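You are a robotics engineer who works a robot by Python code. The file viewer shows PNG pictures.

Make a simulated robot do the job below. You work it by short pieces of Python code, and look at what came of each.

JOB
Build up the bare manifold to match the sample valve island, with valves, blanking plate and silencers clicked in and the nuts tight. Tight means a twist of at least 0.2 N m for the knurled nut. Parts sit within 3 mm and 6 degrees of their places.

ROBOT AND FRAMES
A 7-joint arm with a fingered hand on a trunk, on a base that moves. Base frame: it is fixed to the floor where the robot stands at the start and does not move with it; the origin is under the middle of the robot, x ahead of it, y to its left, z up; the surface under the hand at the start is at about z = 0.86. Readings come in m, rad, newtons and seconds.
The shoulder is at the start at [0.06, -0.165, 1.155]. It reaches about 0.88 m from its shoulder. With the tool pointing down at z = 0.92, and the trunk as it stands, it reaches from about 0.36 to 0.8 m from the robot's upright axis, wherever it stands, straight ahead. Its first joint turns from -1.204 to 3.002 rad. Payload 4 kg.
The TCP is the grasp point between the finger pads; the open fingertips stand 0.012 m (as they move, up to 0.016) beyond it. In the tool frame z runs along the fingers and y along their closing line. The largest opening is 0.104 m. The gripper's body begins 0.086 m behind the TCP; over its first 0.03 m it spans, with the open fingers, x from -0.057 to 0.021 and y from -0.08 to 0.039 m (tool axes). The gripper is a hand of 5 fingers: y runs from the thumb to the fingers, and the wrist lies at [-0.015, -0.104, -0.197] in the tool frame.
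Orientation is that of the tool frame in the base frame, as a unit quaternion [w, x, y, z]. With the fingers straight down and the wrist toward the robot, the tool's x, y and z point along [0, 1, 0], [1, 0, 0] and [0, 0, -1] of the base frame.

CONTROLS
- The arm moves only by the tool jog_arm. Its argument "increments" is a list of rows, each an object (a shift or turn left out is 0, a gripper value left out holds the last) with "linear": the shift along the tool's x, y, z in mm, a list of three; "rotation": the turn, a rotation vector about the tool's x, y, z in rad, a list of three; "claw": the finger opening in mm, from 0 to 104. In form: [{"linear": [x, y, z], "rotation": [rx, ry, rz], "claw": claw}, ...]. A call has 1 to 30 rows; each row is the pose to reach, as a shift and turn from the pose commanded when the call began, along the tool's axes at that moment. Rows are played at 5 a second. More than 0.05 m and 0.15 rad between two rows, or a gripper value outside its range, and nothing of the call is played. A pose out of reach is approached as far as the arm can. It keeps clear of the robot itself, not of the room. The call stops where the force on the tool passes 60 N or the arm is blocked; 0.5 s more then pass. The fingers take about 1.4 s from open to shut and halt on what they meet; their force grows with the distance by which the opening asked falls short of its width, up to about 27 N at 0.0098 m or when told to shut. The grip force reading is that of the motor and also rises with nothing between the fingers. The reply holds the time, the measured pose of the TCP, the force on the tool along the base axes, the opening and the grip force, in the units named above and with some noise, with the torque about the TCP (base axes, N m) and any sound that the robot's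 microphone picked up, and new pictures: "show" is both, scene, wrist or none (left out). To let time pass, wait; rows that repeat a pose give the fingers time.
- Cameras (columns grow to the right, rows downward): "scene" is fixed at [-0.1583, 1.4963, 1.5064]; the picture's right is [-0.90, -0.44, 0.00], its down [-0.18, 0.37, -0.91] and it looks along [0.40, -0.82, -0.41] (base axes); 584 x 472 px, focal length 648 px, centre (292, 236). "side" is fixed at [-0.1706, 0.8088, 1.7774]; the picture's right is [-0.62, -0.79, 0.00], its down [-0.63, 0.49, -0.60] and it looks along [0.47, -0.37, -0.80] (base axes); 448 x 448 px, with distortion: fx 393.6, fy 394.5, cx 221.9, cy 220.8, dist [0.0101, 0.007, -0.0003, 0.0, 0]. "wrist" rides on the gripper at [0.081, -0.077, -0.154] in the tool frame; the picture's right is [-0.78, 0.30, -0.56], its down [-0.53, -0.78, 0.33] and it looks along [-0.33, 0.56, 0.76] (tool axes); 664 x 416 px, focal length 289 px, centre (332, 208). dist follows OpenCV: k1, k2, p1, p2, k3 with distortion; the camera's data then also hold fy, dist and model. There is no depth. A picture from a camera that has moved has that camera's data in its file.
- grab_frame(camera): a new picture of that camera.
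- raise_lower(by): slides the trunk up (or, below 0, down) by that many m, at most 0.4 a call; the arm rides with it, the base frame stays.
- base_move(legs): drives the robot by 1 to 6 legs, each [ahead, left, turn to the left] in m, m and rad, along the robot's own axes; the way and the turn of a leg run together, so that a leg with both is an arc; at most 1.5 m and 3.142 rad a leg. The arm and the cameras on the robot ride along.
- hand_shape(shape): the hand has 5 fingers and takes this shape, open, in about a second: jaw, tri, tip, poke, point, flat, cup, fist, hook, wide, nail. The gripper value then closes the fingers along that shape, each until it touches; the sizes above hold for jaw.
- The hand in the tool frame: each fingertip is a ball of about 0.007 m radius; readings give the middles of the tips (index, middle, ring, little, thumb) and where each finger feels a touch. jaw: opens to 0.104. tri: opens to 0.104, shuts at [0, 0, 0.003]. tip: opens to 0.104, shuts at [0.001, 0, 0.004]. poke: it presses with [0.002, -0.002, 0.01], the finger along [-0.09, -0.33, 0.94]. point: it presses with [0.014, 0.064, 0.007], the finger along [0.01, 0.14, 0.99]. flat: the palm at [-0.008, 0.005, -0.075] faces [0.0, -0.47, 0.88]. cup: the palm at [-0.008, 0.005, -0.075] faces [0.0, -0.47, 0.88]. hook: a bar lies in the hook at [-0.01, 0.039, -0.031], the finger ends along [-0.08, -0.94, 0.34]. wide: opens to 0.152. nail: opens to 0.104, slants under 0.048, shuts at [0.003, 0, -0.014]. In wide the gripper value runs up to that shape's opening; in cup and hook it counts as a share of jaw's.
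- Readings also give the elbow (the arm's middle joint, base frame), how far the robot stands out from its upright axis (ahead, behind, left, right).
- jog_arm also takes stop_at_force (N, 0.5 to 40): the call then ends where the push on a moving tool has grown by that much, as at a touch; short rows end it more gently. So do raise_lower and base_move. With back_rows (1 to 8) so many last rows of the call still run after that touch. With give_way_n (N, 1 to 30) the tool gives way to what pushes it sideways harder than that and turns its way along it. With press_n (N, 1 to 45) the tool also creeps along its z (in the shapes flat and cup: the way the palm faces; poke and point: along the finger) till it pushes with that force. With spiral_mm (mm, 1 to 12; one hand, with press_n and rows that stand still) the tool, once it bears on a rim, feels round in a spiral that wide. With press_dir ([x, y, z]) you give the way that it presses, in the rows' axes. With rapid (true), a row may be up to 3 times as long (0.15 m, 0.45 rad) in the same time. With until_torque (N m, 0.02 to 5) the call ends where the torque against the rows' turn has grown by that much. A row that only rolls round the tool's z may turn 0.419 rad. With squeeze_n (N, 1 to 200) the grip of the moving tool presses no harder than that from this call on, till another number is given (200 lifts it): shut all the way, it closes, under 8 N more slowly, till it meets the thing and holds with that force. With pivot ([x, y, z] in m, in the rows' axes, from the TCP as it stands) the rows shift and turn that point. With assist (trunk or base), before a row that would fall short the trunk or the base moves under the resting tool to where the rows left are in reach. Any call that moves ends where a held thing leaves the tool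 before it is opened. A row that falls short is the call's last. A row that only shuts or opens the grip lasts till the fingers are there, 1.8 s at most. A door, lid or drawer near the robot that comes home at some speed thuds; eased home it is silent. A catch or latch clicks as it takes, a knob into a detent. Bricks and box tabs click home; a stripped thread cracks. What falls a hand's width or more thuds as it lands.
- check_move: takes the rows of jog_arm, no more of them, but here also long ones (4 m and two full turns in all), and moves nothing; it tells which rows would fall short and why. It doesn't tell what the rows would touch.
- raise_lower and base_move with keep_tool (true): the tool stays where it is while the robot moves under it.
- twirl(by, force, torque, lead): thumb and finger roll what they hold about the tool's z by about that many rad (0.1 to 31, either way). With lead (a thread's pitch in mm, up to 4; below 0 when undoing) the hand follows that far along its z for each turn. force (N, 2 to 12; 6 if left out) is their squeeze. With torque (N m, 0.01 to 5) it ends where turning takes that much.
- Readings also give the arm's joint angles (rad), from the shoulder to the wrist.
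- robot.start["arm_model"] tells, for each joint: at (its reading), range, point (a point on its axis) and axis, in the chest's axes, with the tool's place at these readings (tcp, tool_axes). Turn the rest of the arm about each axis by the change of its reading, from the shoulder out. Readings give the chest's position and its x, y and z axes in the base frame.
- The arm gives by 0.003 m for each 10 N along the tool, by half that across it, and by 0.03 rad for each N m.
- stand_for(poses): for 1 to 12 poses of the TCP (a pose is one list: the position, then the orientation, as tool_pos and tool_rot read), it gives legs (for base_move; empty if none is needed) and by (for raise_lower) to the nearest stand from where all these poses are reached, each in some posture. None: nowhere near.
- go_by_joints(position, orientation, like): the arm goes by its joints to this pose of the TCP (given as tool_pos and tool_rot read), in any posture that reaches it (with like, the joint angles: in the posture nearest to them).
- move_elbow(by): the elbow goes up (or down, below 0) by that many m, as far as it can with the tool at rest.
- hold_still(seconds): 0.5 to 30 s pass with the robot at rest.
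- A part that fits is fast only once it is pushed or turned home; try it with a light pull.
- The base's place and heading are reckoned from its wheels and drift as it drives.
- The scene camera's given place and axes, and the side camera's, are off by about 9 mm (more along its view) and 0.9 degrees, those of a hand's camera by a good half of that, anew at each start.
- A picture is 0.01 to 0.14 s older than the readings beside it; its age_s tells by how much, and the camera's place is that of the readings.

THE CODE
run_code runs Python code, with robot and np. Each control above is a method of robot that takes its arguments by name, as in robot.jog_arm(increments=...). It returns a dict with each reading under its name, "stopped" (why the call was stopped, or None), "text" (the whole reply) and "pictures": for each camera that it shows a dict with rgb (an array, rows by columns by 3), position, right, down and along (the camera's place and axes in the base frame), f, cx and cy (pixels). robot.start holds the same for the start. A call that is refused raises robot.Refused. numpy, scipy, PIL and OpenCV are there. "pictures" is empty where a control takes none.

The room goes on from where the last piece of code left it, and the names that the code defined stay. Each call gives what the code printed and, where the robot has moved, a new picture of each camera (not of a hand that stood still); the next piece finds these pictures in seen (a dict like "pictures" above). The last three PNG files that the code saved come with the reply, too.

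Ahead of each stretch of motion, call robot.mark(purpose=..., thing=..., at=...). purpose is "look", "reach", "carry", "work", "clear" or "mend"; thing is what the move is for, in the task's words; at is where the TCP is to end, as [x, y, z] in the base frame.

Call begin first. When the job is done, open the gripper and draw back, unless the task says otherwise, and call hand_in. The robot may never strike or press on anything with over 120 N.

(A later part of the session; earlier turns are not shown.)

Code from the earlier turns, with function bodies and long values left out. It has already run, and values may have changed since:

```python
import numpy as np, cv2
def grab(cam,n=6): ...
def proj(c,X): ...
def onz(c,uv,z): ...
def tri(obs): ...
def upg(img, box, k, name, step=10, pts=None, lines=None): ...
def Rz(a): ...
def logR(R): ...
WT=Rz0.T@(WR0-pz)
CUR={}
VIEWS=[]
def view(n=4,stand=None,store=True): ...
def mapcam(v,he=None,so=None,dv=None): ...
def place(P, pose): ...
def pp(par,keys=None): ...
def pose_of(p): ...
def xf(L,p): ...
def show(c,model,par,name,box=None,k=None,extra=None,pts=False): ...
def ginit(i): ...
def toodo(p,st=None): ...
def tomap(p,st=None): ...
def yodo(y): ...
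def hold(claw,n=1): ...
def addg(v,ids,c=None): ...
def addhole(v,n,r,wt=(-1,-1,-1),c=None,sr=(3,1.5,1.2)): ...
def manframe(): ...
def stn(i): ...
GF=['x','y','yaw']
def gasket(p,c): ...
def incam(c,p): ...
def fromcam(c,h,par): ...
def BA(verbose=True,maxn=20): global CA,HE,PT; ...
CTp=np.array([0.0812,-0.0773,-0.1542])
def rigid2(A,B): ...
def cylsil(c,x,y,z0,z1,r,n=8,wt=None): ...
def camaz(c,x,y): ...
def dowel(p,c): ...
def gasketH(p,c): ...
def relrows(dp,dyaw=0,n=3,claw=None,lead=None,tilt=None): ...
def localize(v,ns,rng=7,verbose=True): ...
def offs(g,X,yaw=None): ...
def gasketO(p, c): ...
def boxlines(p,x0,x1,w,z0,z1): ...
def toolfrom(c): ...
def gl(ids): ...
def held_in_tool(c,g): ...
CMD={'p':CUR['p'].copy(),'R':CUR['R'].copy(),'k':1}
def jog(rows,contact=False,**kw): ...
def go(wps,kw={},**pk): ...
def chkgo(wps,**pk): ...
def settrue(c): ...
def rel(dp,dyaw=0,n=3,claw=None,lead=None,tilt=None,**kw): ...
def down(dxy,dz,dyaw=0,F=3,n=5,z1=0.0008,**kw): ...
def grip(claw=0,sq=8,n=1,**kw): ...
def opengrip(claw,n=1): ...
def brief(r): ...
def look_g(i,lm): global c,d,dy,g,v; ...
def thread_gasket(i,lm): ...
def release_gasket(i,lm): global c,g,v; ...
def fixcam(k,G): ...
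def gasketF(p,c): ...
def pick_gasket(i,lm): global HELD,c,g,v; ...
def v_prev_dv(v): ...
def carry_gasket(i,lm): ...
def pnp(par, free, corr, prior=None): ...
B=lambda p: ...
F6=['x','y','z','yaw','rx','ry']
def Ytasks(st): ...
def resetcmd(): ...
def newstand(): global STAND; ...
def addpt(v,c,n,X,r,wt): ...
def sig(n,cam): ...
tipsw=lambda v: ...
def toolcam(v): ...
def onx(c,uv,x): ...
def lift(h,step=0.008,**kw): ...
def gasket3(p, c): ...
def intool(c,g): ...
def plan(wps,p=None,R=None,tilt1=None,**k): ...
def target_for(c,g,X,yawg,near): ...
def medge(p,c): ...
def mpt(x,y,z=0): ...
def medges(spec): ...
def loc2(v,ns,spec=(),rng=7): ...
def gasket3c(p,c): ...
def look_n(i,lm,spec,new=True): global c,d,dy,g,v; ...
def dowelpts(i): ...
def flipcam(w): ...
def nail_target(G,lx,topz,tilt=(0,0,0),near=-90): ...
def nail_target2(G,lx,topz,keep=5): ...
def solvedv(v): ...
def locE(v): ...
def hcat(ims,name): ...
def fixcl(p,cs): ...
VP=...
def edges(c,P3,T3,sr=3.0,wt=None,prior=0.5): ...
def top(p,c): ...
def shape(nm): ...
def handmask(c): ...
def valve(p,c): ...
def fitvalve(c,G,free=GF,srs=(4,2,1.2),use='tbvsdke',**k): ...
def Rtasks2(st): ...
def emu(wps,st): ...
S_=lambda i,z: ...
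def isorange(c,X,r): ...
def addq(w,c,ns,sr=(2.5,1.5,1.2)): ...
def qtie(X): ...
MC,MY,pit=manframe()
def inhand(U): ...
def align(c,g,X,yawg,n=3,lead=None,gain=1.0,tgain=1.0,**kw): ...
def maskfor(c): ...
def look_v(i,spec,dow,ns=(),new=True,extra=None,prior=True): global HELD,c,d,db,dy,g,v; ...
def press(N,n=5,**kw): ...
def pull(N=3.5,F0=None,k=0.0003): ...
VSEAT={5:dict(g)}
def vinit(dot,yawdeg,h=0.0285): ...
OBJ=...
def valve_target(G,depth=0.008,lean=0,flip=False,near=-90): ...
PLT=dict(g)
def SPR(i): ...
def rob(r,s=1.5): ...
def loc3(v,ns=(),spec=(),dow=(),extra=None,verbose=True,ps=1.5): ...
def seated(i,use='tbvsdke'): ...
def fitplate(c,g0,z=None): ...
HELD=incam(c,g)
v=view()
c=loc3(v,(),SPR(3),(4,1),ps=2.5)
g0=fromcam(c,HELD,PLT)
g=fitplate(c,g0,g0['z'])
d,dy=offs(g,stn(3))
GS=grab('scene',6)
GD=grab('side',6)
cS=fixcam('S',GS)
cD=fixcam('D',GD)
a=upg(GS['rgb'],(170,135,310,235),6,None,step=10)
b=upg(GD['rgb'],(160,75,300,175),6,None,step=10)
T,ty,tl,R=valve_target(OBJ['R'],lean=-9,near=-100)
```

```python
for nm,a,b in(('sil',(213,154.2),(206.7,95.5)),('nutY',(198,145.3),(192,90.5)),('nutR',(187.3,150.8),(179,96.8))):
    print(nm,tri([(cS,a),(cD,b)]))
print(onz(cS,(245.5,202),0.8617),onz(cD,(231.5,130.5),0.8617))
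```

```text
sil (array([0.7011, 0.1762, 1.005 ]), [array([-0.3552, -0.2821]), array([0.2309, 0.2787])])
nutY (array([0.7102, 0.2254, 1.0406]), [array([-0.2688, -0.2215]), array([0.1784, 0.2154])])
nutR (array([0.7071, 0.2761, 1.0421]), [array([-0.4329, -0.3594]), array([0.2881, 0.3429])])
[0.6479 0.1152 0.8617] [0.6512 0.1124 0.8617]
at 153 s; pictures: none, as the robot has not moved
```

```python
robot.mark(purpose="clear",thing="blanking plate",at=[0.391,0.319,0.95])
r=opengrip(72)
T,ty,tl,R=valve_target(OBJ['R'],lean=-8,near=-100)
robot.mark(purpose="reach",thing="red valve",at=[float(x) for x in T])
p=CUR['p'].copy();resetcmd()
wps=[(p+[0,0,0.035],CUR['yaw'],72),(p+[0.02,-0.02,0.085],CUR['yaw']+8,74),(np.array([0.575,0.06,0.995]),ty-5,74),(T+[0,0,0.06],ty,74),(T+[0,0,0.03],ty,74)]
path=plan(wps,p=CMD['p'],R=CMD['R'],tilt1=tl)
for w in path: print(np.round(w[0],3),round(w[3],1),np.round(w[0]+w[1]@CTp,3))
chkgo(wps,tilt1=tl)
```

```text
t156.0 p [0.3904 0.3191 0.9165] yaw -176.8 tilt [-0.17  0.16] F [0.2, 0.6, -1.1] T [-0.05, -0.01, 0.02] w 0.0726 g 0.0 q [ 1.64  0.21 -2.    1.35 -0.8   1.46  1.05]  {'mean force': [0.09, 0.29, -0.32], 'turn': [1.571, -4.363]}
[0.39  0.319 0.927] -176.8 [0.474 0.241 1.08 ]
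[0.392 0.317 0.953] -176.2 [0.478 0.24  1.104]
[0.403 0.307 0.983] -171.8 [0.496 0.236 1.133]
[0.42  0.286 1.001] -165.6 [0.521 0.224 1.15 ]
[0.438 0.258 1.   ] -158.8 [0.547 0.208 1.149]
[0.457 0.231 1.   ] -152.1 [0.573 0.193 1.147]
[0.476 0.203 0.999] -145.3 [0.596 0.178 1.145]
[0.495 0.176 0.998] -138.6 [0.619 0.163 1.143]
[0.514 0.148 0.997] -131.8 [0.639 0.148 1.141]
[0.533 0.121 0.997] -125.1 [0.658 0.134 1.14 ]
[0.552 0.093 0.996] -118.3 [0.676 0.119 1.139]
[0.571 0.067 0.992] -111.6 [0.692 0.104 1.135]
[0.587 0.051 0.968] -107.3 [0.707 0.096 1.11 ]
[0.597 0.045 0.94 ] -105.2 [0.715 0.092 1.081]
[0.597 0.044 0.922] -105.1 [0.716 0.092 1.063]
[0.597 0.044 0.916] -105.1 [0.716 0.092 1.057]
16 every row is in reach
fingertips at the last pose, as now bent (base frame): [[0.594, 0.0, 0.915], [0.577, 0.005, 0.918], [0.583, 0.055, 0.98], [0.573, 0.059, 0.99], [0.609, 0.086, 0.917]]
at 156 s; pictures: scene, wrist, side
```

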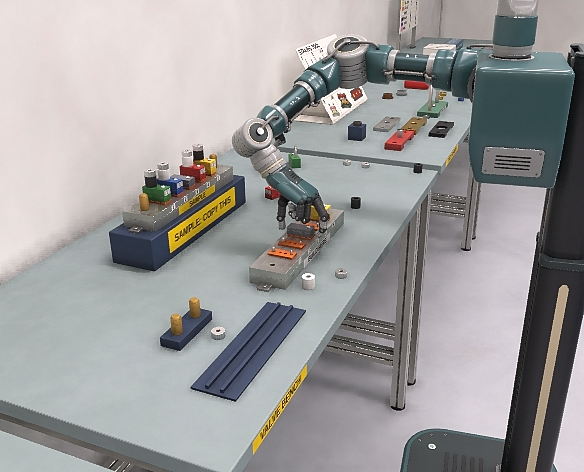

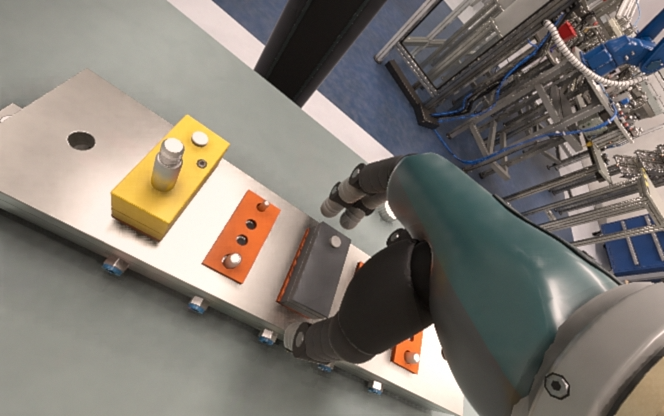

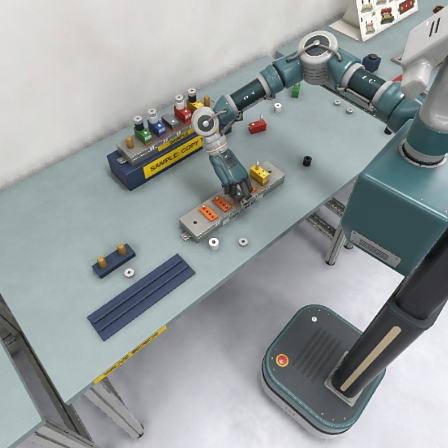

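```python
r=go(wps,tilt1=tl)
v=view();c=mapcam(v);c['mask']=maskfor(c)
g=fitvalve(c,OBJ['R'],GF,srs=(6,3,2,1.2));pp(g,['x','y','z','yaw']);pp(OBJ['R'],['x','y','z','yaw'])
g6=fitvalve(c,g,F6,srs=(2,1.2));pp(g6,F6)
show(c,valve,g,'a.png');print(CUR['fingertips'])
```

```text
t160.3 p [0.5988 0.0444 0.9206] yaw -105.2 tilt [-7.7   1.95] F [0.9, -0.1, 0.5] T [-0.01, 0.01, 0.0] w 0.0739 g 0.2 q [ 1.66  0.42 -2.17  0.96 -1.47  1.75 -0.71]  {'turn': [0.524, -2.269]}
   err mm [1.5 0.2 4.8]
{'x': 597.64, 'y': 42.13, 'z': 890.2, 'yaw': -105.96} rms 0.38 n 192 {'x': 0.04, 'y': 0.04, 'yaw': 0.16}
{'x': 596.38, 'y': 42.43, 'z': 890.2, 'yaw': -105.21} rms 0.35 n 424 {'x': 0.1, 'y': 0.12, 'yaw': 0.39}
Traceback (most recent call last):
  File "code107", line 4, in <module>
    g6=fitvalve(c,g,F6,srs=(2,1.2));pp(g6,F6)
  File "code75", line 8, in fitvalve
    g=fitmodel(c,valve,fixcl(dict(G,_use=use),[c]),free,srs=srs,**k);g.pop('_cl');return g
  File "code20", line 14, in fitmodel
    par=dict(par);x=np.array([par[k] for k in free],float);x00=x.copy()
                              ~~~^^^
KeyError: 'rx'
at 160 s; pictures: scene, wrist, side
```

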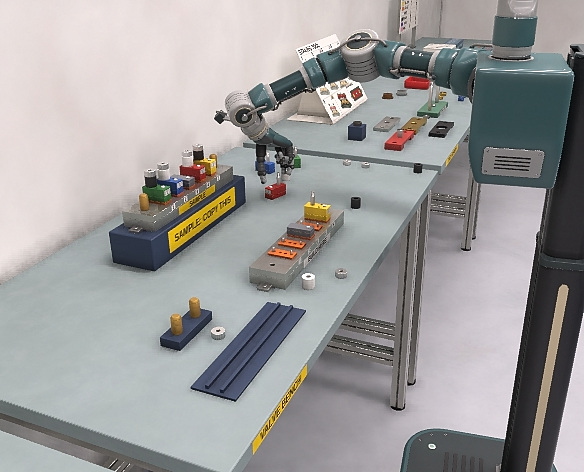

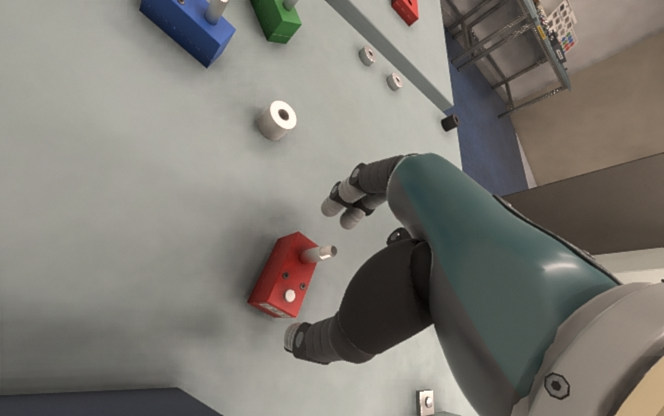

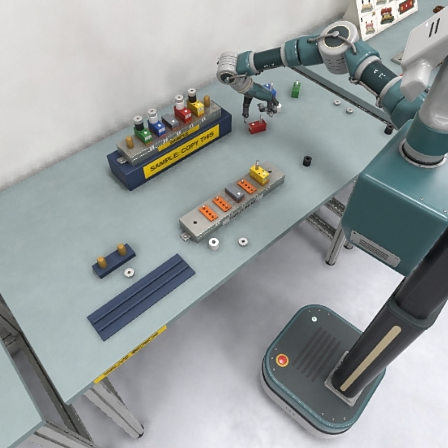

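```python
g6=fitvalve(c,dict(g,rx=0.,ry=0.),F6,srs=(2,1.2));pp(g6,F6)
g4=fitvalve(c,dict(g,rx=0.,ry=0.),['x','y','z','yaw'],srs=(2,1.2));pp(g4,F6)
show(c,valve,g,'a.png');print(CUR['fingertips'],CUR['chest position'])
for gg in(g,g4):
    T,ty,tl,R=valve_target(gg,lean=-8,near=-100);print(T,ty,T-CUR['p'])
```

```text
{'x': 596.46, 'y': 41.64, 'z': 888.55, 'yaw': -106.2, 'rx': 0.84, 'ry': 0.97} rms 0.37 n 192 {'x': 0.19, 'y': 0.07, 'z': 0.29, 'yaw': 0.16, 'rx': 0.14, 'ry': 0.15}
{'x': 597.44, 'y': 42.07, 'z': 889.87, 'yaw': -105.96, 'rx': 0.0, 'ry': 0.0} rms 0.39 n 193 {'x': 0.14, 'y': 0.06, 'z': 0.22, 'yaw': 0.16}
[[0.0093, 0.0434, 0.0045], [-0.0092, 0.0427, 0.004], [-0.0249, -0.0069, -0.0558], [-0.0361, -0.0079, -0.0621], [0.0, -0.0445, 0.0032]] [-0.0409, 0.2053, 1.2197]
[0.5985 0.0439 0.8858] -105.84281096823975 [-0.0003 -0.0005 -0.0348]
[0.5983 0.0438 0.8855] -105.83962546403998 [-0.0005 -0.0006 -0.0351]
at 160 s; pictures: a.png
```

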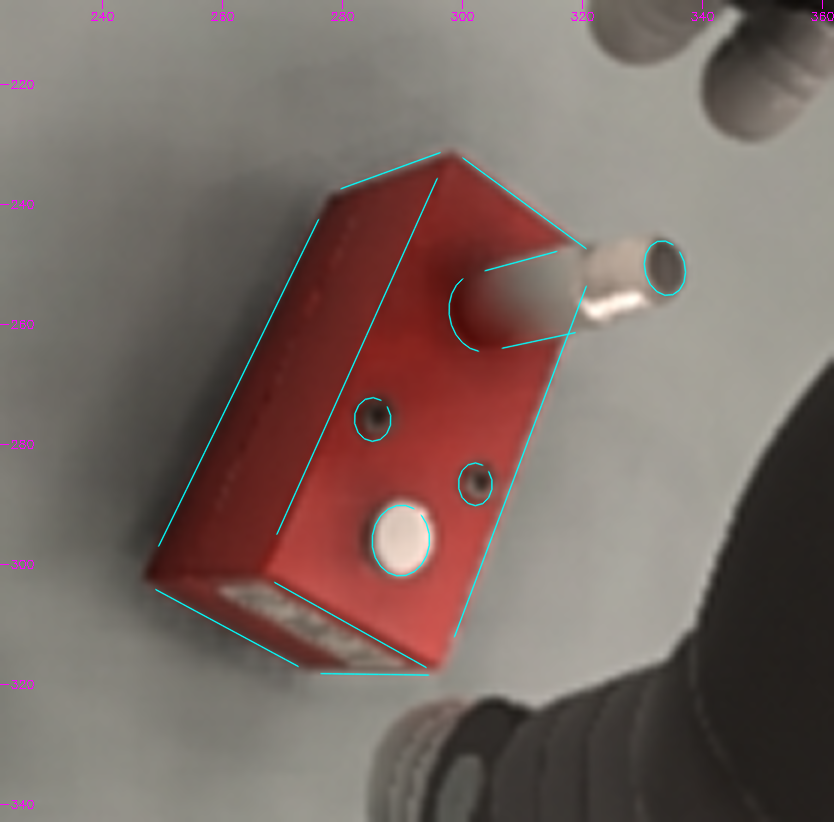

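```python
OBJ['R']=g;T,ty,tl,R=valve_target(g,lean=-8,near=-100)
r=rel(T-CUR['p'],ty-CUR['yaw'],n=5,lead=3,claw=68)
v=view();c=mapcam(v);c['mask']=maskfor(c)
g=fitvalve(c,dict(OBJ['R'],rx=0.,ry=0.),['x','y','z','yaw'],srs=(5,3,2,1.2));pp(g,F6)
def gripcheck(c,g,depth=0.008):
    o,Ri=intool(c,g);tp=np.array(CUR['fingertips'])[[0,1,4]];print('   tips in part mm',np.round((tp-o)@Ri*1000,1).tolist(),'axis',np.round(np.degrees(np.arctan2(Ri[0,0],abs(Ri[1,0]))),1))
gripcheck(c,g);show(c,valve,g,'a.png')
```

```text
t161.8 p [0.5983 0.0426 0.8858] yaw -105.8 tilt [-7.67  2.1 ] F [0.3, -0.4, -0.4] T [0.02, 0.01, 0.01] w 0.0688 g 0.1 q [ 1.59  0.4  -2.17  0.9  -1.48  1.71 -0.71]  {'turn': [0.524, -2.094]}
   asked [ -0.3  -0.5 -34.8] moved [ -0.5  -1.8 -34.8]
{'x': 596.66, 'y': 40.77, 'z': 889.62, 'yaw': -105.8, 'rx': 0.0, 'ry': 0.0} rms 0.45 n 172 {'x': 0.16, 'y': 0.07, 'z': 0.2, 'yaw': 0.16}
   tips in part mm [[43.6, 9.4, -9.5], [44.3, -9.0, -7.3], [-40.0, 0.2, -7.8]] axis 0.0
at 162 s; pictures: scene, wrist, side, a.png
```

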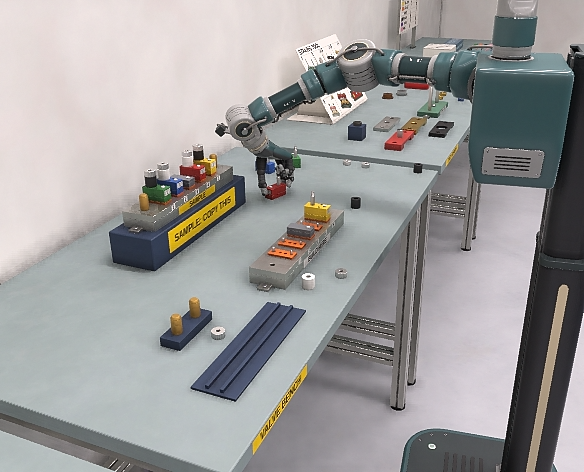

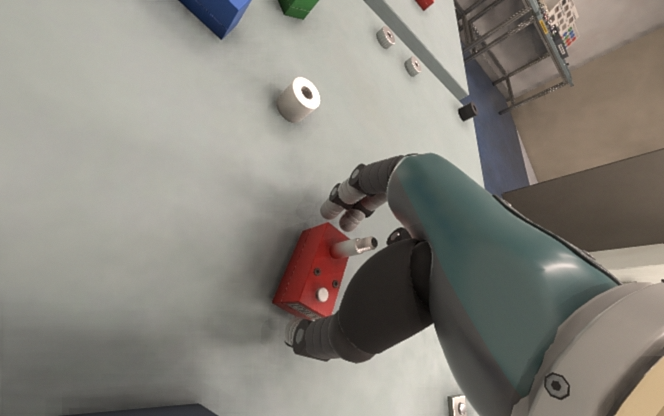

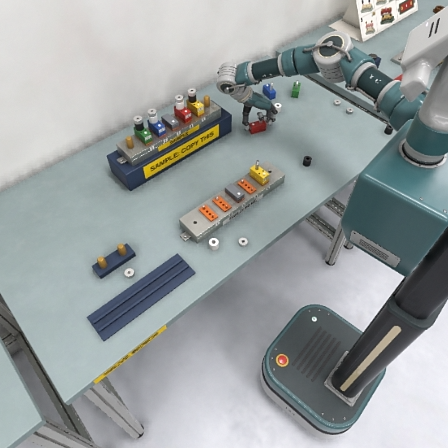

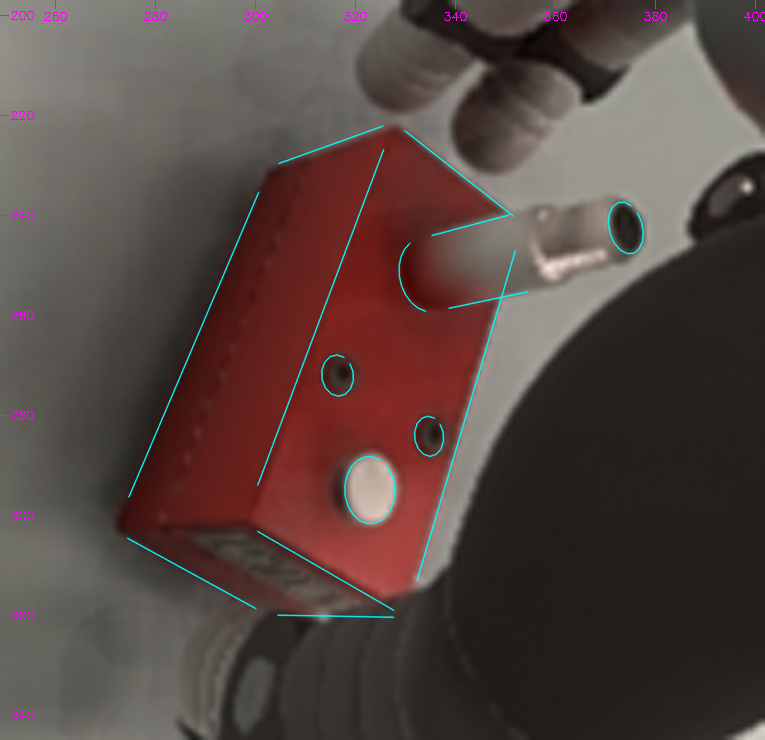

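```python
OBJ['R']=g
r=grip(0,20,1)
v=view();c=mapcam(v);c['mask']=maskfor(c)
g=fitvalve(c,g,F6,srs=(4,2,1.2));pp(g,F6);gripcheck(c,g);HELD=incam(c,g)
g['rx']=g['ry']=0.;g=fitvalve(c,g,['x','y','z','yaw'],srs=(2,1.2));pp(g,F6);HELD=incam(c,g)
T,ty,tl=target_for(c,g,stn(4)+[0,0,0.052],MY,0);print(T,ty,tl)
p=CUR['p'].copy();resetcmd()
wps=[(p+[0,0,0.04],CUR['yaw'],None),(p+[-0.03,0.015,0.118],CUR['yaw']+15,None),(T+[0.015,-0.005,0.062],ty-4,None),(T+[0,0,0.025],ty,None),(T,ty,None)]
path=plan(wps,p=CMD['p'],R=CMD['R'],tilt1=tl)
for w in path: print(np.round(w[0],3),round(w[3],1),np.round(w[0]+w[1]@CTp,3),np.round(np.degrees(np.arccos((w[1]@intool(c,g)[1])[2,2])),1))
chkgo(wps,tilt1=tl)
```

```text
t163.3 p [0.5985 0.0425 0.8859] yaw -105.8 tilt [-7.67  2.1 ] F [0.3, -0.4, 0.5] T [0.04, 0.01, -0.02] w 0.0481 g 20.5 q [ 1.59  0.4  -2.17  0.9  -1.48  1.71 -0.71]  {'mean force': [0.13, -0.21, -0.12], 'touch': [[0.0084, 0.0263, 0.0047], [-0.0098, 0.0262, 0.0037], None, None, [0.0003, -0.0304, 0.0035]], 'turn': [0.524, -2.094]}
   tips [[0.009, 0.031, 0.004], [-0.0092, 0.0305, 0.0037], [-0.0245, -0.007, -0.0602], [-0.036, -0.0078, -0.066], [0.0, -0.0345, 0.0032]]
{'x': 596.04, 'y': 40.26, 'z': 889.23, 'yaw': -106.45, 'rx': 0.8, 'ry': 0.82} rms 0.34 n 172 {'x': 0.17, 'y': 0.07, 'z': 0.22, 'yaw': 0.17, 'rx': 0.14, 'ry': 0.17}
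   tips in part mm [[33.1, 10.1, -8.8], [32.8, -7.9, -5.8], [-32.3, 0.6, -7.6]] axis -0.5
{'x': 596.46, 'y': 40.4, 'z': 889.67, 'yaw': -106.06, 'rx': 0.0, 'ry': 0.0} rms 0.45 n 172 {'x': 0.18, 'y': 0.08, 'z': 0.22, 'yaw': 0.17}
[0.3962 0.2708 0.9443] 2.7336895131612664 [-0.1358 -0.0069 -0.    ]
[0.598 0.042 0.897] -105.8 [0.717 0.09  1.038] 0.5
[0.597 0.043 0.924] -105.1 [0.714 0.094 1.066] 1.0
[0.586 0.049 0.957] -99.7 [0.697 0.109 1.1  ] 1.2
[0.574 0.055 0.99 ] -93.3 [0.676 0.127 1.134] 1.6
[0.56  0.068 1.004] -86.2 [0.652 0.152 1.149] 2.0
[0.548 0.085 1.004] -79.1 [0.627 0.179 1.15 ] 2.3
[0.535 0.101 1.004] -72.0 [0.602 0.204 1.151] 2.6
[0.523 0.118 1.005] -64.9 [0.576 0.228 1.151] 2.8
[0.51  0.134 1.005] -57.8 [0.549 0.25  1.151] 3.0
[0.498 0.151 1.005] -50.7 [0.521 0.271 1.151] 3.0
[0.486 0.167 1.005] -43.6 [0.494 0.29  1.151] 2.9
[0.473 0.184 1.005] -36.5 [0.466 0.307 1.151] 2.7
[0.461 0.2   1.006] -29.3 [0.439 0.322 1.151] 2.5
[0.448 0.217 1.006] -22.2 [0.412 0.336 1.15 ] 2.1
[0.436 0.234 1.006] -15.1 [0.386 0.348 1.15 ] 1.7
[0.423 0.25  1.006] -8.0 [0.36  0.359 1.15 ] 1.1
[0.409 0.266 0.999] -0.9 [0.334 0.367 1.142] 0.7
[0.397 0.27  0.97 ] 2.4 [0.317 0.368 1.112] 0.3
[0.396 0.271 0.951] 2.7 [0.314 0.368 1.093] 0.1
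[0.396 0.271 0.944] 2.7 [0.314 0.368 1.086] 0.0
20 every row is in reach
fingertips at the last pose, as now bent (base frame): [[0.426, 0.282, 0.938], [0.426, 0.264, 0.94], [0.388, 0.256, 1.005], [0.388, 0.245, 1.013], [0.361, 0.27, 0.94]]
at 163 s; pictures: scene, wrist, side
```

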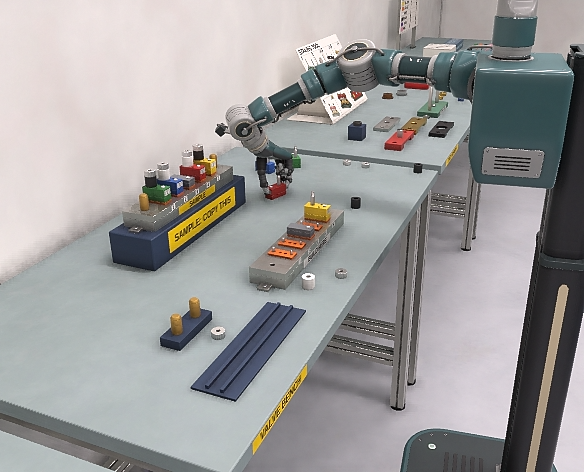

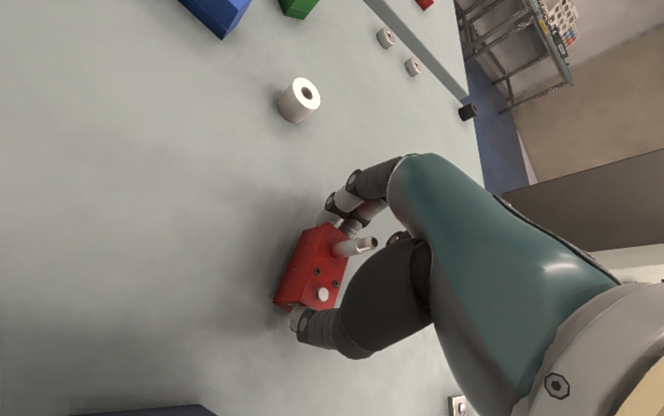

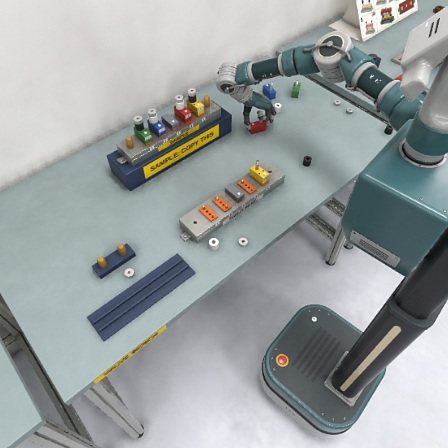

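```python
robot.mark(purpose="carry",thing="red valve",at=[float(x) for x in T-[0,0,0.019]])
r=go(wps,tilt1=tl)
v=view();c=mapcam(v)
sp=[('b',-0.02,0.12),('f',-0.17,0.12)]
upg(c['rgb'],(100,60,560,416),2,'a.png',lines=[proj(c,l[0]) for l in medges(sp)]+[proj(c,l[0]) for l in valve(fromcam(c,HELD,VP),c)],step=20)
```

```text
t167.7 p [0.3942 0.2724 0.9435] yaw 2.5 tilt [ 0.41 -7.51] F [-0.2, 0.6, -1.2] T [-0.05, -0.01, 0.01] w 0.0473 g 20.1 q [ 1.88  0.32 -2.15  2.18 -2.17  1.41 -1.06]  {'touch': [[0.0078, 0.0267, 0.0038], [-0.0088, 0.0264, 0.0042], None, None, [-0.0004, -0.03, 0.0032]], 'turn': [4.712, -1.222]}
   err mm [-2.   1.6 -0.8]
at 168 s; pictures: scene, wrist, side, a.png
```

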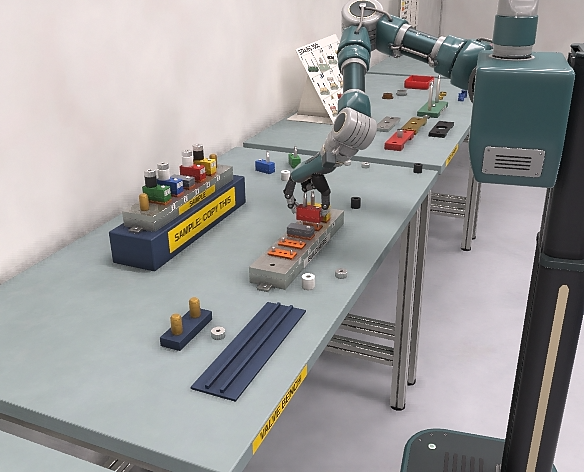

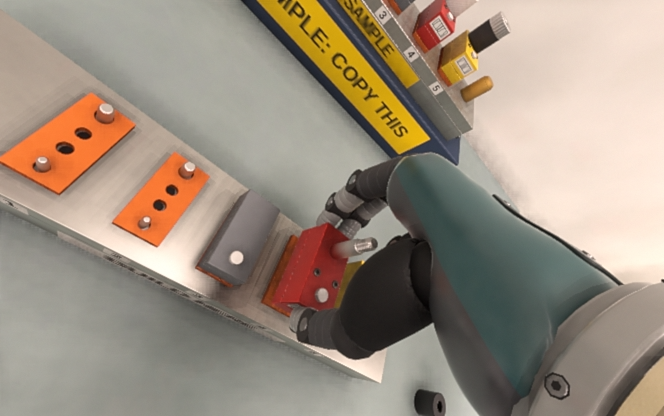

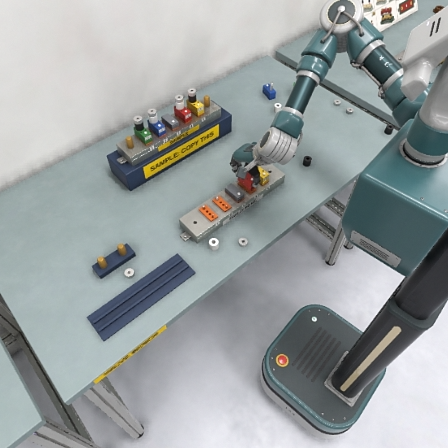

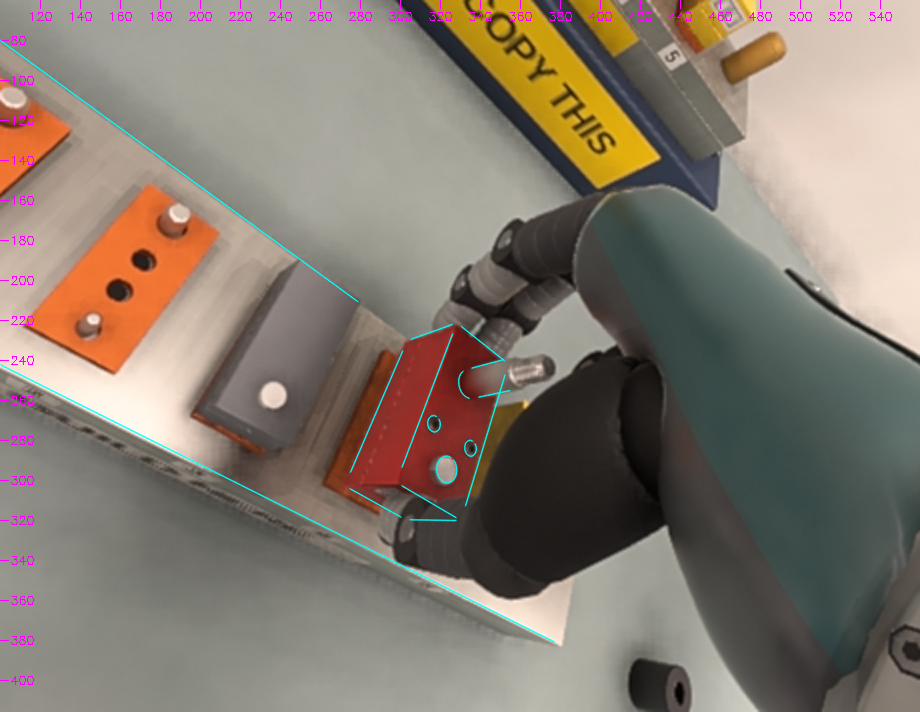

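```python
SP4=[('b',0.02,0.14),('f',-0.06,0.12),('f',-0.17,-0.12),('r',-0.037,-0.012)]
def look_v(i,spec,dow,ns=(),new=True,extra=None,ps=2.0,pic=True):
    global v,c,g,d,dy,db,HELD
    if new: v=view()
    c=loc3(v,ns,spec,dow,extra,ps=ps);c['mask']=maskfor(c);g0=fromcam(c,HELD,VP);offs(g0,stn(i))
    g=fitvalve(c,g0,F6,srs=(3,2,1.2),prior={'z':(g0['z'],0.0003)});H2=incam(c,g);print('   in-hand change',np.round((H2[0]-HELD[0])*1000,2),np.round(np.degrees(logR(H2[1]@HELD[1].T)),2))
    d,dy=offs(g,stn(i));db=place(np.array([[0.021,0,-g['h']],[-0.02,0,-g['h']]]),pose_of(g))[0]-[stn(i)+Rz(MY)@[x,0,0] for x in(0.021,-0.02)];print('   holes off',np.round(db*1000,2).tolist())
    if pic: upg(c['rgb'],(20,80,460,416),3,'a.png',lines=[proj(c,P) for P in c['_L']]+[proj(c,l[0]) for l in valve(g,c)],step=20)
look_v(4,SP4,(1,2),new=False)
```

```text
loc [] pt rms 0.00 edges 131 med 0.08 dv [ 0.8  0.1 -0.6 -0.7 -1.9 -1.1]
   off mm [-2.11  1.44 50.1 ] yaw -0.32 tilt [ 0.1 -0.1] rms 0.00 n 0
   in-hand change [-0.2   0.53  0.85] [-0.59 -1.27  1.03]
   off mm [-2.08  0.92 49.23] yaw -1.10 tilt [1.5 0.6] rms 0.51 n 177
   holes off [[-2.4, 1.24, 20.5], [-2.43, 2.02, 20.96]]
at 168 s; pictures: a.png
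```

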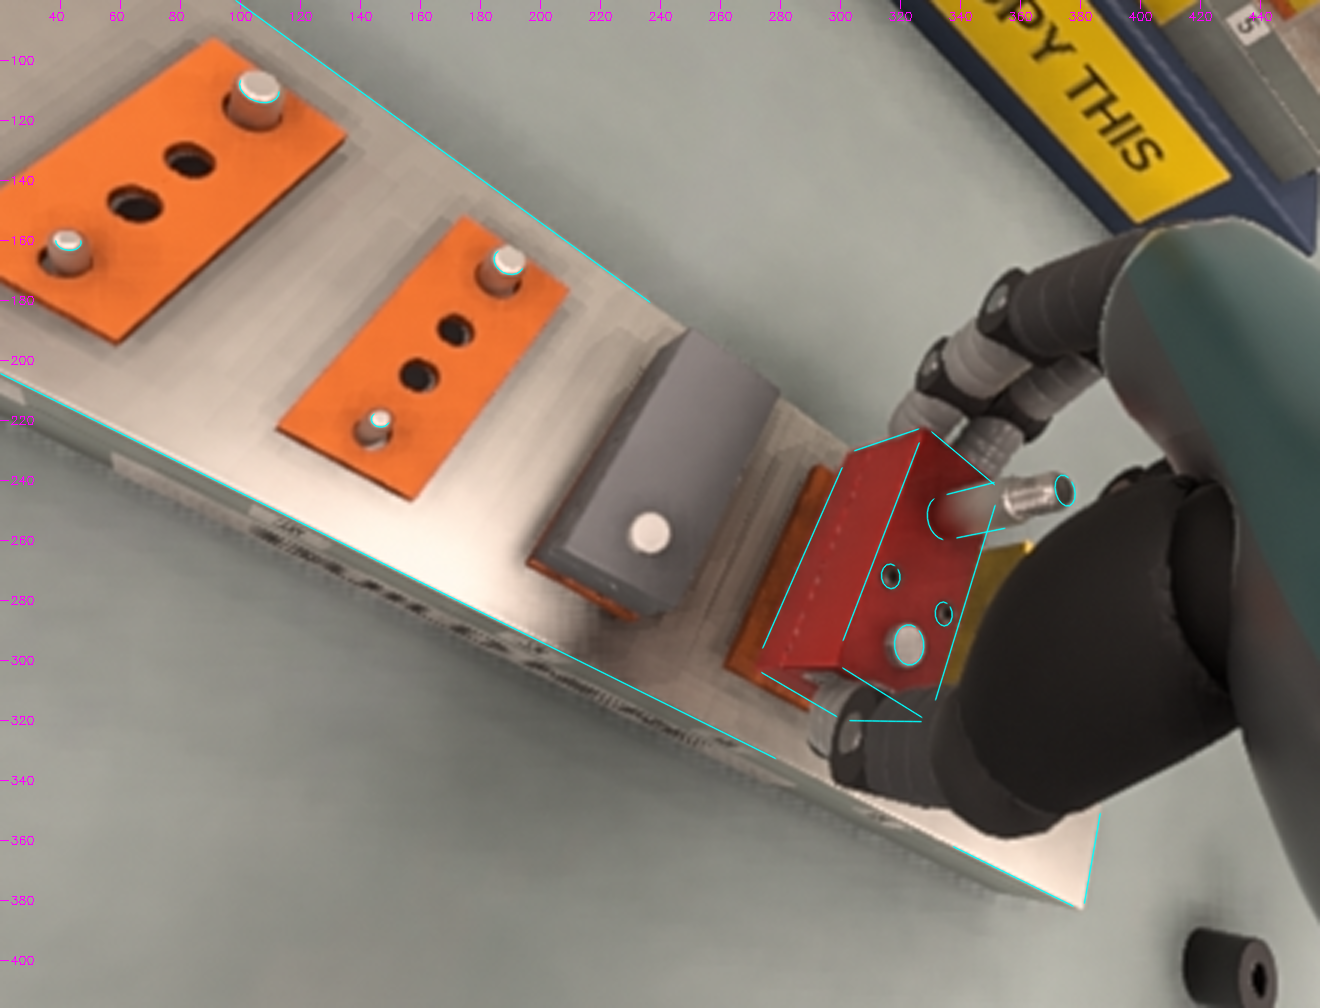

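```python
r=rel([0.0022,-0.0013,-0.0045],0.6,n=3)
look_v(4,SP4,(1,2))
```

```text
t168.8 p [0.3961 0.2704 0.9386] yaw 2.9 tilt [ 0.68 -7.9 ] F [0.1, -0.3, -1.1] T [-0.01, -0.04, 0.0] w 0.0473 g 20.1 q [ 1.87  0.32 -2.16  2.18 -2.18  1.41 -1.07]  {'touch': [[0.0083, 0.0267, 0.0033], [-0.0094, 0.0263, 0.004], None, None, [-0.0001, -0.0297, 0.0022]], 'turn': [4.712, -1.222]}
   asked [ 2.2 -1.3 -4.5] moved [ 1.9 -2.  -4.9]
   loc [] pt rms 0.00 edges 131 med 0.09 dv [ 0.1 -0.5  0.8 -2.2 -2.1 -2.3]
   off mm [ 0.34  0.54 46.44] yaw 0.14 tilt [-0.3 -0.2] rms 0.00 n 0
   in-hand change [-0.15  0.45  0.23] [-0.63 -1.08  0.89]
   off mm [ 0.09  0.27 46.05] yaw -0.62 tilt [0.8 0.5] rms 0.52 n 172
   holes off [[-0.17, 0.45, 17.37], [-0.18, 0.89, 17.74]]
at 169 s; pictures: scene, wrist, side, a.png
```

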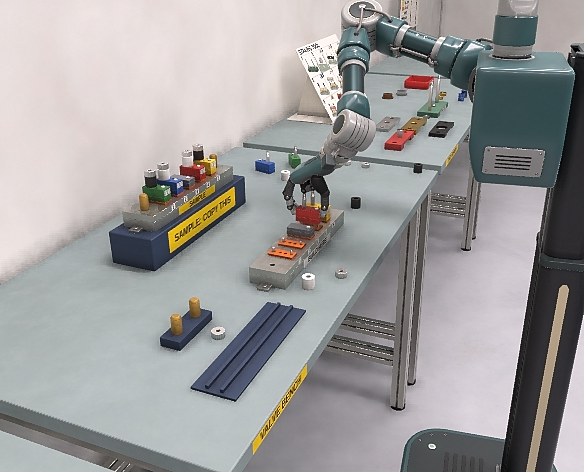

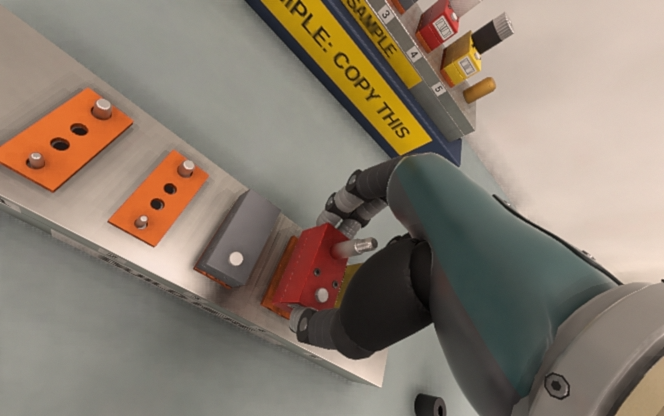

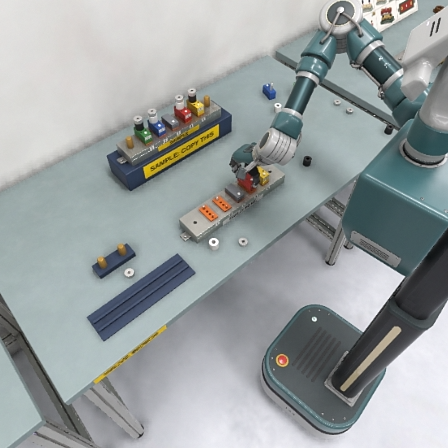

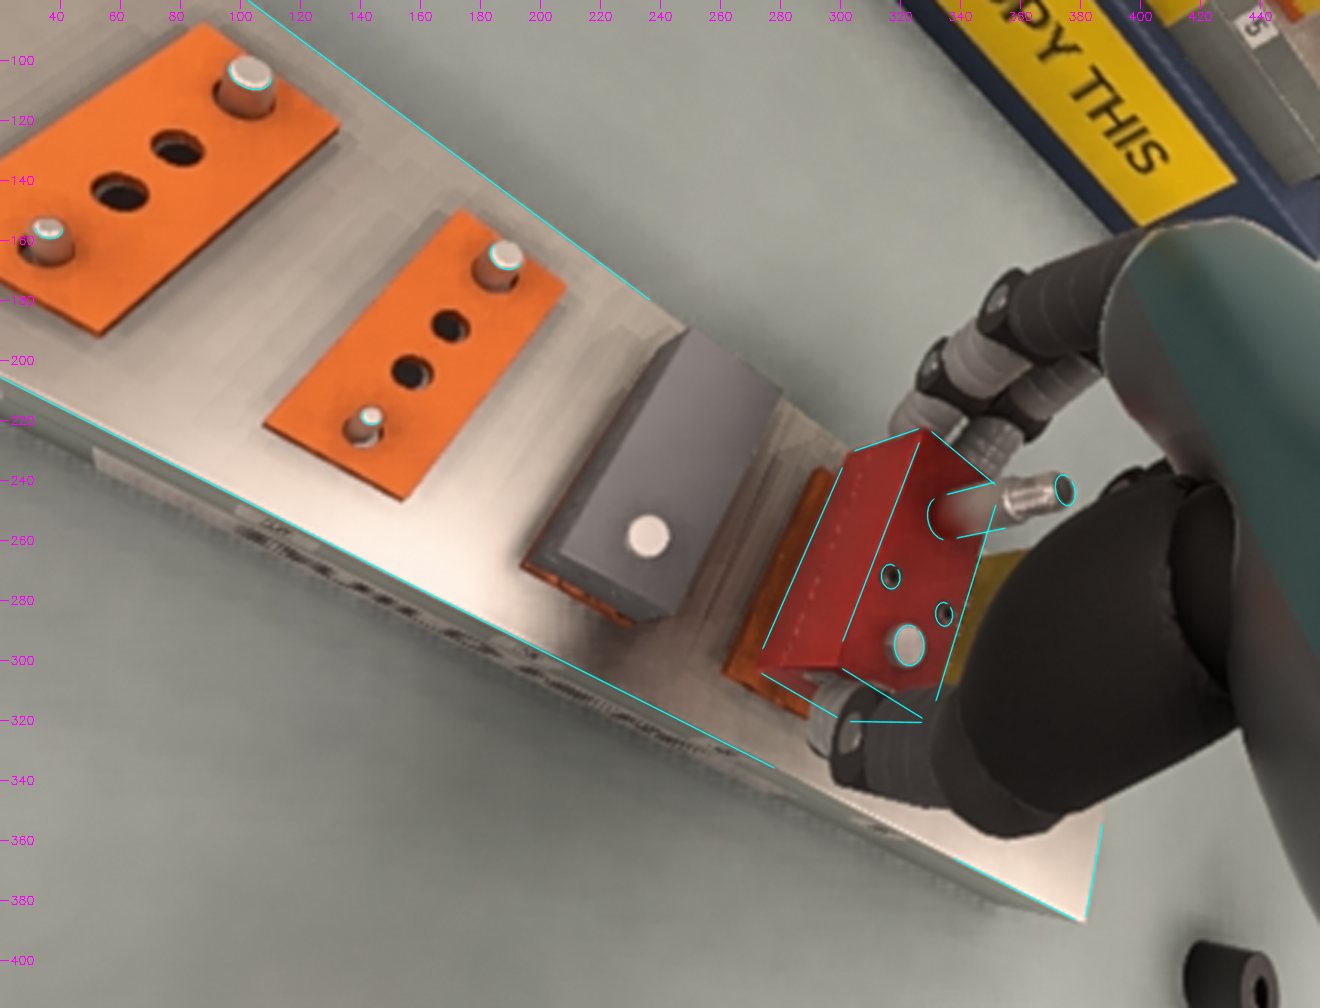

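```python
r=down([0,-0.0003],0.016,F=5)
look_v(4,SP4,(1,2),pic=False)
```

```text
t170.7 p [0.3963 0.27   0.9268] yaw 3.4 tilt [ 0.48 -7.99] F [-0.6, 0.1, -1.9] T [-0.02, 0.06, 0.03] w 0.047 g 19.9 q [ 1.85  0.32 -2.18  2.17 -2.21  1.4  -1.06] STOP:stopped in row 6: the force on the tool changed by as much as was asked; the commanded pose now lies on the row's line, as far along as the tool got {'touch': [[0.0094, 0.0267, 0.004], [-0.0087, 0.0261, 0.0042], None, None, [0.0006, -0.03, 0.0026]], 'turn': [4.712, -1.222], 'heard': 'snap'}
   asked [  0.   -0.3 -16. ] moved [  0.2  -0.4 -11.8]
   loc [] pt rms 0.00 edges 130 med 0.10 dv [ 0.3 -0.1 -0.2 -0.8 -2.7  0.4]
   off mm [ 0.19 -0.85 34.44] yaw 0.70 tilt [-0.3 -0.1] rms 0.00 n 0
   in-hand change [-0.55 -0.21 -0.33] [-1.   -0.73  0.36]
   off mm [-0.03 -0.22 34.36] yaw -0.02 tilt [0.2 0.9] rms 0.53 n 174
   holes off [[-0.48, -0.15, 5.54], [-0.48, -0.14, 6.18]]
at 171 s; pictures: scene, wrist, side
```

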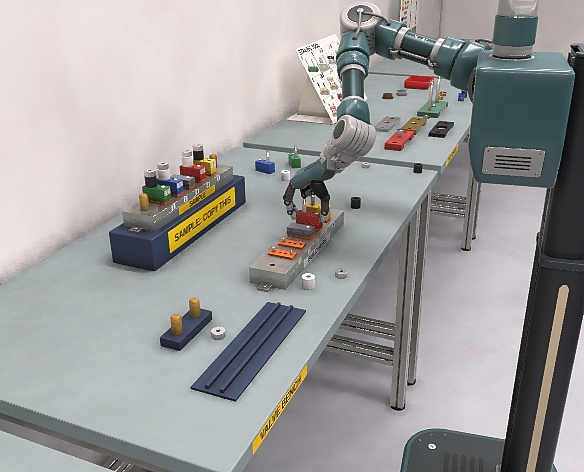

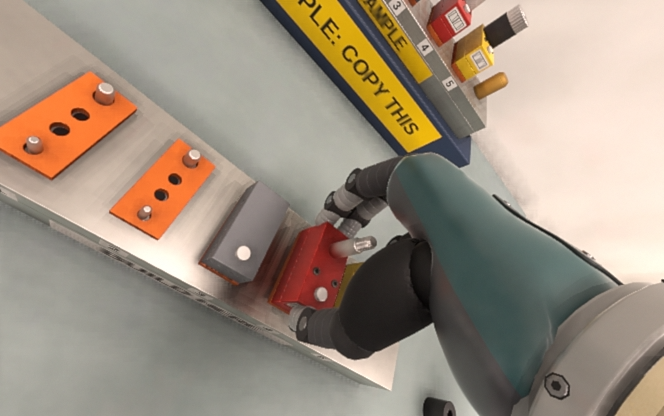

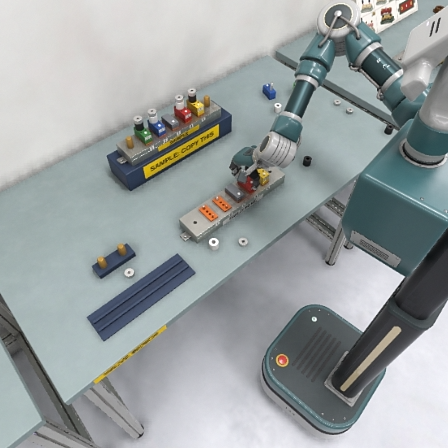

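```python
robot.mark(purpose="work",thing="red valve",at=[0.396,0.270,0.925])
r=press(12,n=4)
look_v(4,SP4,(1,2),pic=False)
r=pull(4,k=0.0006)
look_v(4,SP4,(1,2),pic=False)
```

```text
t171.6 p [0.3977 0.2711 0.9254] yaw 3.4 tilt [ 0.64 -7.83] F [-1.5, -0.7, 13.2] T [-0.06, 0.19, -0.07] w 0.0472 g 20.6 q [ 1.84  0.32 -2.18  2.16 -2.22  1.4  -1.06]  {'mean force': [-0.47, -0.1, 9.16], 'touch': [[0.0087, 0.0255, 0.0035], [-0.0092, 0.0261, 0.0023], None, None, [-0.0006, -0.0299, 0.0028]], 'turn': [4.712, -1.222]}
    ['mean force: [-0.47, -0.1, 9.16]', 'fingertips: [[0.0093, 0.0298, 0.0033], [-0.0091, 0.0298, 0.0027], [-0.0248, -0.0035, -0.0648], [-0.0368, -0.0051, -0.0706], [0.0001, -0.0355, 0.0035]]']
   loc [] pt rms 0.00 edges 130 med 0.09 dv [ 1.2  0.3 -0.5 -3.5 -2.5 -0.7]
   off mm [ 0.67 -0.41 33.03] yaw 0.59 tilt [-0.2 -0.2] rms 0.00 n 0
   in-hand change [ 0.48  0.11 -0.69] [-0.78 -0.7   0.21]
   off mm [ 0.34 -0.53 33.8 ] yaw 0.12 tilt [0.2 0.6] rms 0.49 n 164
   holes off [[0.01, -0.38, 5.06], [0.02, -0.47, 5.52]]
t172.5 p [0.3958 0.2696 0.9275] yaw 3.4 tilt [ 0.48 -7.99] F [-0.2, 1.0, -11.3] T [-0.04, 0.06, 0.05] w 0.0462 g 19.8 q [ 1.85  0.32 -2.18  2.17 -2.21  1.4  -1.06]  {'mean force': [-0.56, 1.24, -10.1], 'touch': [[0.0104, 0.0256, 0.0029], [-0.0088, 0.0265, 0.0043], None, None, [0.0011, -0.0302, 0.0025]], 'turn': [4.712, -1.222]}
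   pull: rose 2.1 mm, Fz -10.1
   loc [] pt rms 0.00 edges 131 med 0.10 dv [ 0.9 -0.5  0.1 -2.3 -0.9 -1.3]
   off mm [ 0.61 -0.98 34.97] yaw 0.72 tilt [-0.3  0. ] rms 0.00 n 0
   in-hand change [-1.14  0.22  0.35] [-0.64 -0.69  0.44]
   off mm [ 0.27 -0.48 33.92] yaw 0.17 tilt [0.3 0.7] rms 0.46 n 171
   holes off [[-0.08, -0.3, 5.17], [-0.07, -0.42, 5.66]]
at 173 s; pictures: scene, wrist, side
```

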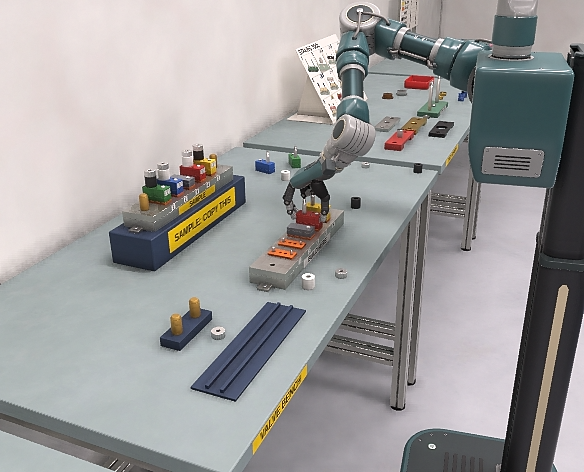

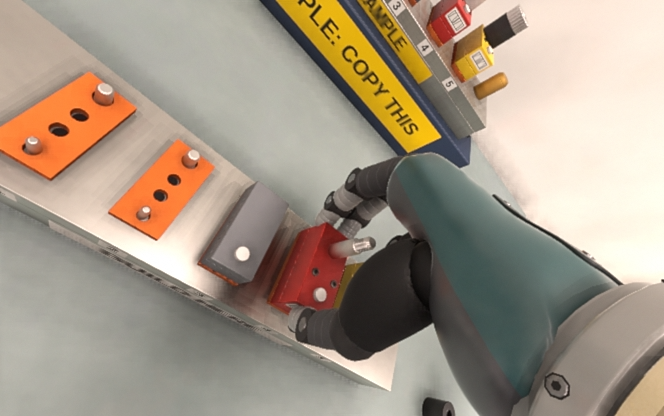

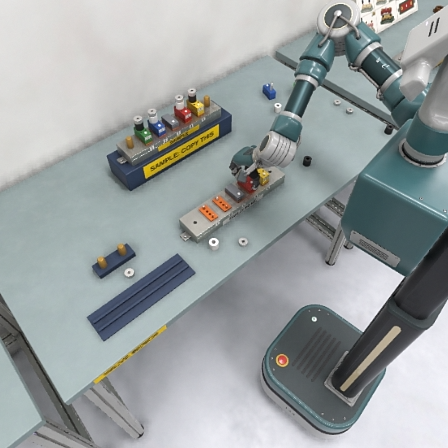

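```python
VSEAT[4]=g
T,ty,tl,R=valve_target(OBJ['B'],lean=0,flip=True,near=-15);print(T,ty)
p=CUR['p'].copy()
wps=[(p+[0,0,0.05],CUR['yaw'],72),(p+[0.02,-0.02,0.078],CUR['yaw']-1,74),(T+[-0.03,0.035,0.10],ty+1,74),(T+[0,0,0.06],ty,74),(T+[0,0,0.028],ty,74)]
resetcmd();chkgo(wps)
robot.mark(purpose="clear",thing="red valve",at=[float(x) for x in p+[0,0,0.05]])
r=opengrip(72);resetcmd()
robot.mark(purpose="reach",thing="blue valve",at=[float(x) for x in T])
path=plan(wps,p=CMD['p'],R=CMD['R'])
for w in path[:6]: print(np.round(w[0],3),round(w[3],1))
r=go(wps)
v=view();c=mapcam(v);c['mask']=maskfor(c)
g=fitvalve(c,dict(OBJ['B'],rx=0.,ry=0.),GF,srs=(6,3,2,1.2));pp(g,F6);pp(OBJ['B'],['x','y','z','yaw'])
g4=fitvalve(c,g,['x','y','z','yaw'],srs=(2,1.2));pp(g4,F6)
show(c,valve,g,'a.png');print(CUR['fingertips'])
```

```text
[ 0.7202 -0.121   0.8859] -14.746015733221839
20 every row is in reach
fingertips at the last pose, as now bent (base frame): [[0.752, -0.12, 0.914], [0.747, -0.138, 0.913], [0.71, -0.145, 0.981], [0.706, -0.156, 0.987], [0.687, -0.112, 0.913]]
t175.9 p [0.3964 0.2698 0.926 ] yaw 3.4 tilt [ 0.56 -7.91] F [1.0, -0.1, 1.4] T [0.0, 0.0, 0.02] w 0.0714 g 0.1 q [ 1.84  0.32 -2.18  2.17 -2.22  1.4  -1.06]  {'mean force': [0.1, 0.24, -0.25], 'turn': [4.712, -1.222]}
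[0.396 0.27  0.937] 3.4
[0.396 0.269 0.963] 3.4
[0.407 0.259 0.993] 2.9
[0.428 0.235 1.005] 1.7
[0.45  0.208 1.003] 0.4
[0.471 0.182 1.002] -0.9
t180.9 p [ 0.7199 -0.121   0.9192] yaw -14.8 tilt [-0.07  0.09] F [-0.7, -0.2, 0.2] T [0.0, 0.02, -0.02] w 0.0731 g 0.1 q [ 1.62  0.89 -2.07  0.99 -1.74  0.67 -2.38]  {'turn': [1.222, -0.175]}
   err mm [-0.3  0.   5.3]
{'x': 719.53, 'y': -128.08, 'z': 890.2, 'yaw': 166.15, 'rx': 0.0, 'ry': 0.0} rms 0.46 n 181 {'x': 0.04, 'y': 0.05, 'yaw': 0.17}
{'x': 717.89, 'y': -126.18, 'z': 890.2, 'yaw': 165.14} rms 0.29 n 284 {'x': 0.2, 'y': 0.21, 'yaw': 0.54}
{'x': 719.62, 'y': -128.25, 'z': 889.83, 'yaw': 166.19, 'rx': 0.0, 'ry': 0.0} rms 0.48 n 181 {'x': 0.07, 'y': 0.13, 'z': 0.26, 'yaw': 0.18}
[[0.0088, 0.0442, 0.004], [-0.0084, 0.0441, 0.0042], [-0.0248, -0.0073, -0.0552], [-0.0358, -0.0082, -0.0618], [-0.0002, -0.0451, 0.0023]]
at 181 s; pictures: scene, wrist, side, a.png
```

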